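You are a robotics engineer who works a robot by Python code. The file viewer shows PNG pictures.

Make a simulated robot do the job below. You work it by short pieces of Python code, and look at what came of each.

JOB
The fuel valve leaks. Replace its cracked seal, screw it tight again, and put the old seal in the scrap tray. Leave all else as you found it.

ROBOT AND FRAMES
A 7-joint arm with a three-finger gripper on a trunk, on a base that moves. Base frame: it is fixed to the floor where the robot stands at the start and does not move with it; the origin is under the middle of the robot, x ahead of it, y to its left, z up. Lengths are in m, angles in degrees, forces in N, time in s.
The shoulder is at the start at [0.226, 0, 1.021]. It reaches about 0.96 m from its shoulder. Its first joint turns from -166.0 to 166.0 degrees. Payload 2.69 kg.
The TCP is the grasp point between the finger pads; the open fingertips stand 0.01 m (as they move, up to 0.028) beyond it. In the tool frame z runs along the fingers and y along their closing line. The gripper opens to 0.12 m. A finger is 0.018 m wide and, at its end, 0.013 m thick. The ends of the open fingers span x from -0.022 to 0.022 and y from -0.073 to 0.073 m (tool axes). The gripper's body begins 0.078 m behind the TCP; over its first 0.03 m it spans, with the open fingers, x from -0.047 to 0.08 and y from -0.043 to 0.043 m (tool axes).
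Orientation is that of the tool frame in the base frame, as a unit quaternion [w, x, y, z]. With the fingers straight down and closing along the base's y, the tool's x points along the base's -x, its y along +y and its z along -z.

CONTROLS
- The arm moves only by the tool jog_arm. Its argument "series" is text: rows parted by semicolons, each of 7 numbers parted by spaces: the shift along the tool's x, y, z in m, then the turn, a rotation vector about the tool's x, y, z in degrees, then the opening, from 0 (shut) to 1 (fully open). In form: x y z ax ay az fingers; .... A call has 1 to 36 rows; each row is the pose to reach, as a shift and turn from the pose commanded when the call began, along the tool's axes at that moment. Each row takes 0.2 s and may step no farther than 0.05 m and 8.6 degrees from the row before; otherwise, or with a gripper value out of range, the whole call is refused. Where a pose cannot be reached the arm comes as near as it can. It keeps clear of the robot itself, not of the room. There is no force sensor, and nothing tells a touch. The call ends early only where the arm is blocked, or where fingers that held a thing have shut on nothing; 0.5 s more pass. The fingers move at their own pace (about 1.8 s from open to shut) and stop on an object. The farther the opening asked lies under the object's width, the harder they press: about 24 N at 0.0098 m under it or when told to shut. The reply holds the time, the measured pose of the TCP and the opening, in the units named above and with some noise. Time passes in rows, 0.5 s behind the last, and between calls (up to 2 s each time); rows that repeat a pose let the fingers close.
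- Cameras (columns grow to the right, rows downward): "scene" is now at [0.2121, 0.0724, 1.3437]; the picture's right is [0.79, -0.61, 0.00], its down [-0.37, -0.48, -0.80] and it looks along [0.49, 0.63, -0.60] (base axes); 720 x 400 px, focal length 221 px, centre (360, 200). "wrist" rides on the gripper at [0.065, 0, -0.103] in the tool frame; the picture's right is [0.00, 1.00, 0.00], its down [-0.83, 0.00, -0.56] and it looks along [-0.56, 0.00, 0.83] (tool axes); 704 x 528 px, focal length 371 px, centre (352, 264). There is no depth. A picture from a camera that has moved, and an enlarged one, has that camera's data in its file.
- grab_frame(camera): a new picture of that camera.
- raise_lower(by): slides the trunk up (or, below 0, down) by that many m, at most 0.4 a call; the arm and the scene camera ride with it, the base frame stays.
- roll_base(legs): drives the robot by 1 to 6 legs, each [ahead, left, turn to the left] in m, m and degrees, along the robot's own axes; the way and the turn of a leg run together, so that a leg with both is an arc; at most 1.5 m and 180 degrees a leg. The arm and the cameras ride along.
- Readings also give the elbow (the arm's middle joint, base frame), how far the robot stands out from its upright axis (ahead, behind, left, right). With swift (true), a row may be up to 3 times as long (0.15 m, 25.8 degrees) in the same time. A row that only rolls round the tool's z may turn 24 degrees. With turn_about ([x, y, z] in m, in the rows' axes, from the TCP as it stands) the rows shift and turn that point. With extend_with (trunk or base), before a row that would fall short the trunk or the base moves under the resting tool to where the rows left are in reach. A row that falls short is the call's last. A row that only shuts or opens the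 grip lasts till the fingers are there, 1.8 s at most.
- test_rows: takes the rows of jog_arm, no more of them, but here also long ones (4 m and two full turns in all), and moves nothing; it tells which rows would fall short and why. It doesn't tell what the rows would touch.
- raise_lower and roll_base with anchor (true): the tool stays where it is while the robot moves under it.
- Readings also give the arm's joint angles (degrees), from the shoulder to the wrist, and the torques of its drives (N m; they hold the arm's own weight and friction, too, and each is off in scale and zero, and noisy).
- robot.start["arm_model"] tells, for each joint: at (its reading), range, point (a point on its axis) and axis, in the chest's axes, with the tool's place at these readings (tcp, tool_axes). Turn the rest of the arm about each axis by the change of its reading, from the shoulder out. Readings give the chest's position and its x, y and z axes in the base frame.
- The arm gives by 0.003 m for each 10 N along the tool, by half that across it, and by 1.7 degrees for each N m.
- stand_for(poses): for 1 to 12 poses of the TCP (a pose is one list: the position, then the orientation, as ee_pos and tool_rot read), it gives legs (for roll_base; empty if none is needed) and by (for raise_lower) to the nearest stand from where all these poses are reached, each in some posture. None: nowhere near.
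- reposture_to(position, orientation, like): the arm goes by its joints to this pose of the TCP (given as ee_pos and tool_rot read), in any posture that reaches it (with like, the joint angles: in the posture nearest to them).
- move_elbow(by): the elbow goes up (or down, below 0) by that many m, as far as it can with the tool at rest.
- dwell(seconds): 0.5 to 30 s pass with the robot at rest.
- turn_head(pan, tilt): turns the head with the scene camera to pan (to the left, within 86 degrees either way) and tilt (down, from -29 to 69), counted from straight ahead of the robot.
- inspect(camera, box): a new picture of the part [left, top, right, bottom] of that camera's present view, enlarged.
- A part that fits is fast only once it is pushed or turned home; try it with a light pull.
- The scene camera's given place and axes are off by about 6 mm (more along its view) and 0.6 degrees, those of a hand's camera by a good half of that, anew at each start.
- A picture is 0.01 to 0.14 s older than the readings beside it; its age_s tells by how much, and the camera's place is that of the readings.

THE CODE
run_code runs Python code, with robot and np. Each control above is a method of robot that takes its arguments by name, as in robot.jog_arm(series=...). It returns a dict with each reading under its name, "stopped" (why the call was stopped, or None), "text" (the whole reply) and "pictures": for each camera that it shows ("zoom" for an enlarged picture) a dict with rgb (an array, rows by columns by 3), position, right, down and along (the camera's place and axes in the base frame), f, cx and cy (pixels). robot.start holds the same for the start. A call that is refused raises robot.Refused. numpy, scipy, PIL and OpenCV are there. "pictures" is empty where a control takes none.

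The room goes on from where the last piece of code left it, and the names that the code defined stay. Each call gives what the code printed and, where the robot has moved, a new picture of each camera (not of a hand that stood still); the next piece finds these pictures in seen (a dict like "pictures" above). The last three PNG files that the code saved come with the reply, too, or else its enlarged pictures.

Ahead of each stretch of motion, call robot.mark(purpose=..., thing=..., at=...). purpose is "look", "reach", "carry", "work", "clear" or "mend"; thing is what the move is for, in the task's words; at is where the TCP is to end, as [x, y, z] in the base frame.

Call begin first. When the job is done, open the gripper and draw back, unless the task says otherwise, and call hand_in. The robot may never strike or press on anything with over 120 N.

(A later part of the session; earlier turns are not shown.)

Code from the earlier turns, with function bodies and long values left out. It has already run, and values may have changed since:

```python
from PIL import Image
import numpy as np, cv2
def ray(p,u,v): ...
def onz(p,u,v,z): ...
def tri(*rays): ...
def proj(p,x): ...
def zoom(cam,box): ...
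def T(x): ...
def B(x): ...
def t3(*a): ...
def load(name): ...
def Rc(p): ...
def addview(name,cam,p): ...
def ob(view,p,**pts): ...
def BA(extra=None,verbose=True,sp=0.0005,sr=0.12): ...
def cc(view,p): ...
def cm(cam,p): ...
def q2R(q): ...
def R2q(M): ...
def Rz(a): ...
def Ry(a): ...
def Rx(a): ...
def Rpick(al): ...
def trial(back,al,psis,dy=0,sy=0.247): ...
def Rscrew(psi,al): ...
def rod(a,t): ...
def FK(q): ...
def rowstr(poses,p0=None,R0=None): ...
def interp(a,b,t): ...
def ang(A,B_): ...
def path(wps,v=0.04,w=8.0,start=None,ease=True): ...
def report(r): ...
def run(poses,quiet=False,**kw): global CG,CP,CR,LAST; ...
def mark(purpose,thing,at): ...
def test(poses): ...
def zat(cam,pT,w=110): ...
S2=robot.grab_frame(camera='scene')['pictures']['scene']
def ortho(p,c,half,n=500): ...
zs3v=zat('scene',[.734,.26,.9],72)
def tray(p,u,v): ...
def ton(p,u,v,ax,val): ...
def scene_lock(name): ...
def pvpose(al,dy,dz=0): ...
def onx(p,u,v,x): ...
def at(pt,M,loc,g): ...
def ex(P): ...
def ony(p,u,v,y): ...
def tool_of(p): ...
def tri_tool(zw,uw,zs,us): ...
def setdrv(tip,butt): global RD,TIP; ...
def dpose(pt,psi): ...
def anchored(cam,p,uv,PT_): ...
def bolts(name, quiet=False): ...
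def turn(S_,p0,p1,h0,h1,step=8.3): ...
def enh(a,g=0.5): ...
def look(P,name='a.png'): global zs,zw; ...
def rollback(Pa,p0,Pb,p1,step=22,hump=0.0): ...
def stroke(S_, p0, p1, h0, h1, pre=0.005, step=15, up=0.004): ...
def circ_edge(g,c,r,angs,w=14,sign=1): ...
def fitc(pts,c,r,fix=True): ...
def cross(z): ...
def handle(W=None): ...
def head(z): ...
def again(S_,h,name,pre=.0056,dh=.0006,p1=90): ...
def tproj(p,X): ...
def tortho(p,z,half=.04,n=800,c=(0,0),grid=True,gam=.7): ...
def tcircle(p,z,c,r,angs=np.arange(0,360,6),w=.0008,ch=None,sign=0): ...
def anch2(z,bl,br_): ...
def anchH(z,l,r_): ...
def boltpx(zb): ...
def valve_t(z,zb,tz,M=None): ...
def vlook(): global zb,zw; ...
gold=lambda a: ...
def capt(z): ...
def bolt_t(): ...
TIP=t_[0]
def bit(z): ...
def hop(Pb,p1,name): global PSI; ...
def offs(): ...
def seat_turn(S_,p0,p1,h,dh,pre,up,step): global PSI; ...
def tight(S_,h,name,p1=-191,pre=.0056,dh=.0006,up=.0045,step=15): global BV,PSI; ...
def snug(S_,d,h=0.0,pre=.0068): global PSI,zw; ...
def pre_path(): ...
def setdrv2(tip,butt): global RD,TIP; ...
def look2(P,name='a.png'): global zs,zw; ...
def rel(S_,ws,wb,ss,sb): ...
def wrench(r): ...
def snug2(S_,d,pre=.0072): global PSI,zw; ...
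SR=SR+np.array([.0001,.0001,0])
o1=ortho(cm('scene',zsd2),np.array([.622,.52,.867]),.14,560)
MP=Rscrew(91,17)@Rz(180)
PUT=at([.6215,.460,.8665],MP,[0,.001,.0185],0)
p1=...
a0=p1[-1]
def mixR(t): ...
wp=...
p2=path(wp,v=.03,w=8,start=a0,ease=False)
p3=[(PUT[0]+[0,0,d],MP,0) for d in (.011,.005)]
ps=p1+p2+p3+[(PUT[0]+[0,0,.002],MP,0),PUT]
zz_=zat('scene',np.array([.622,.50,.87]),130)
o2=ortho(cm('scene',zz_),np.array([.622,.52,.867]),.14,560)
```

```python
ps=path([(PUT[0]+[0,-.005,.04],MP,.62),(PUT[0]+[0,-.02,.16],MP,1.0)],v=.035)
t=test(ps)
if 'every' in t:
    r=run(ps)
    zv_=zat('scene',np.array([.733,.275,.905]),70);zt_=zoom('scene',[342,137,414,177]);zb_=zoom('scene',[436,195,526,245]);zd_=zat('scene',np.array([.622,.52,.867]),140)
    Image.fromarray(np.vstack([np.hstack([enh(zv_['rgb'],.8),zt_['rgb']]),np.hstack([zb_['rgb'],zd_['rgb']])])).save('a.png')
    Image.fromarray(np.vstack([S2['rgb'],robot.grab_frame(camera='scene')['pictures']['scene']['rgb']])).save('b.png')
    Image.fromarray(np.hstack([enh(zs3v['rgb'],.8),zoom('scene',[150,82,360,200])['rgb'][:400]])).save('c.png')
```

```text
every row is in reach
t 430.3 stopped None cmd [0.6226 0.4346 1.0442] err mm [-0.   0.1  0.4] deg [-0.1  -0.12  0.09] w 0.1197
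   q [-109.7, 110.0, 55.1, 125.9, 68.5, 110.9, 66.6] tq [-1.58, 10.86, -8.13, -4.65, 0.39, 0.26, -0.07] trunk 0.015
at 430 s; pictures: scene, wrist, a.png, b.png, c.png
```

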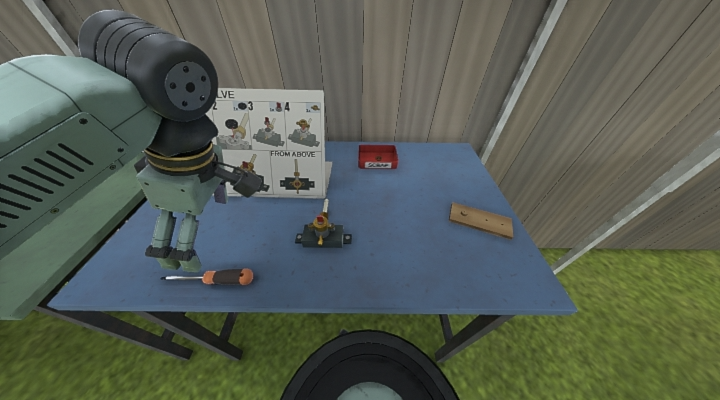

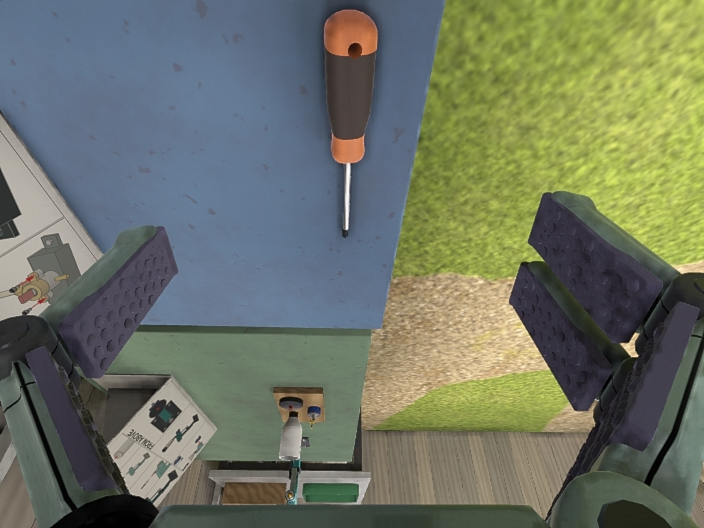

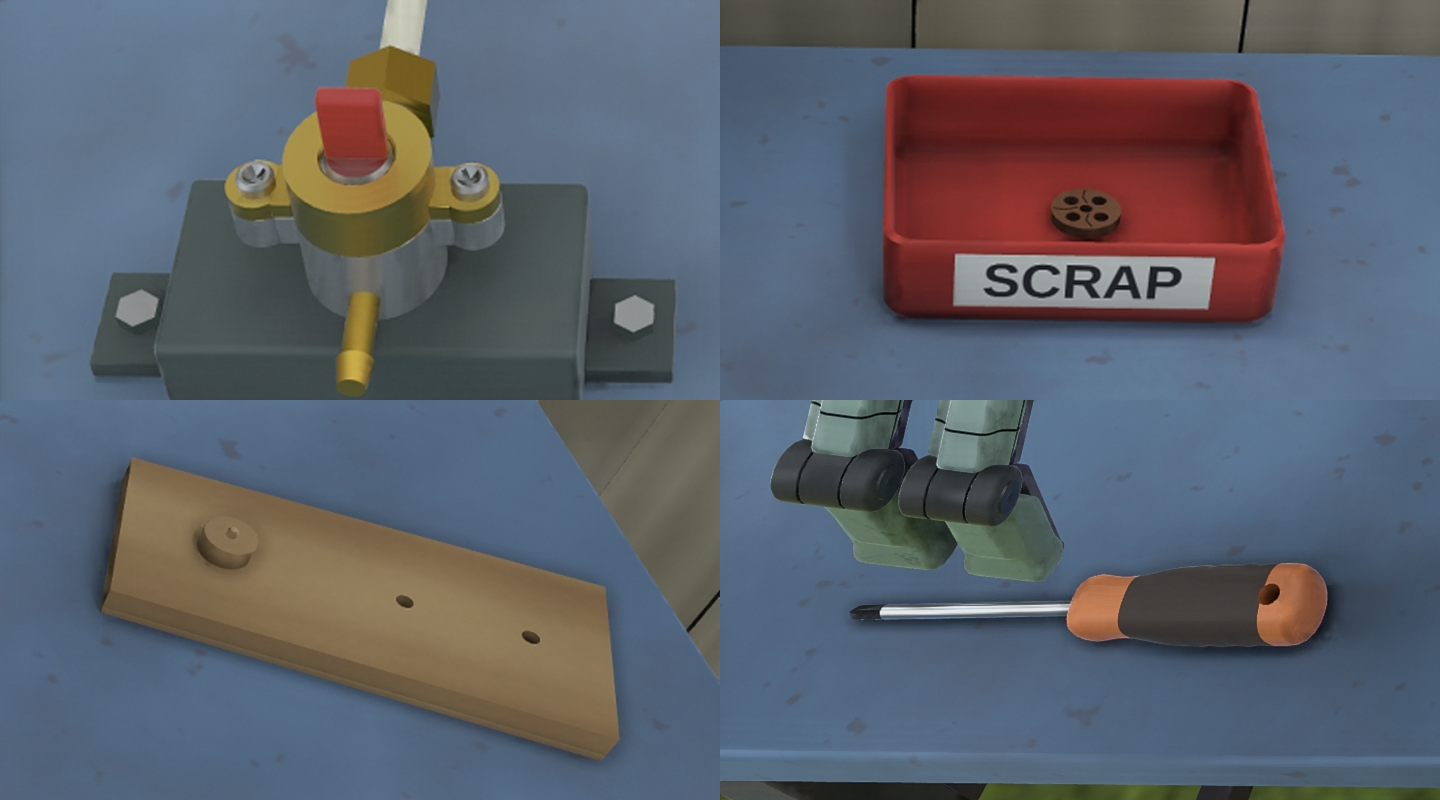

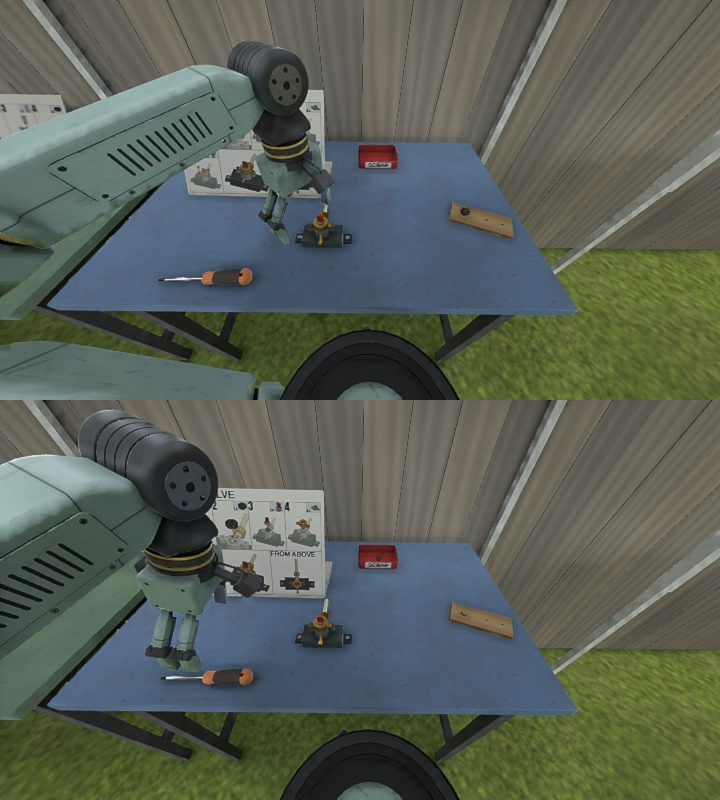

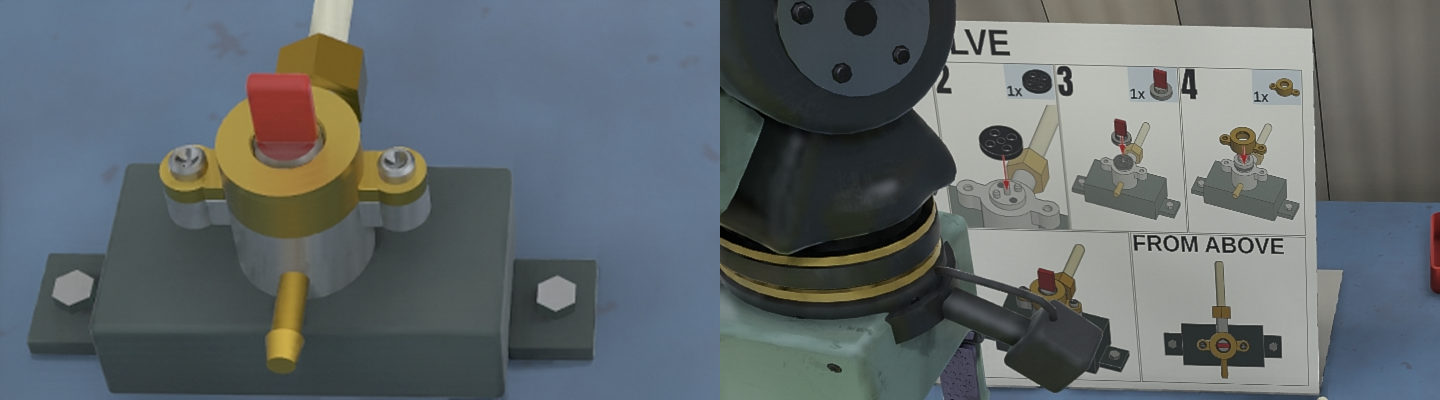

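Request:
hand_in()

```text
Handed in.
```

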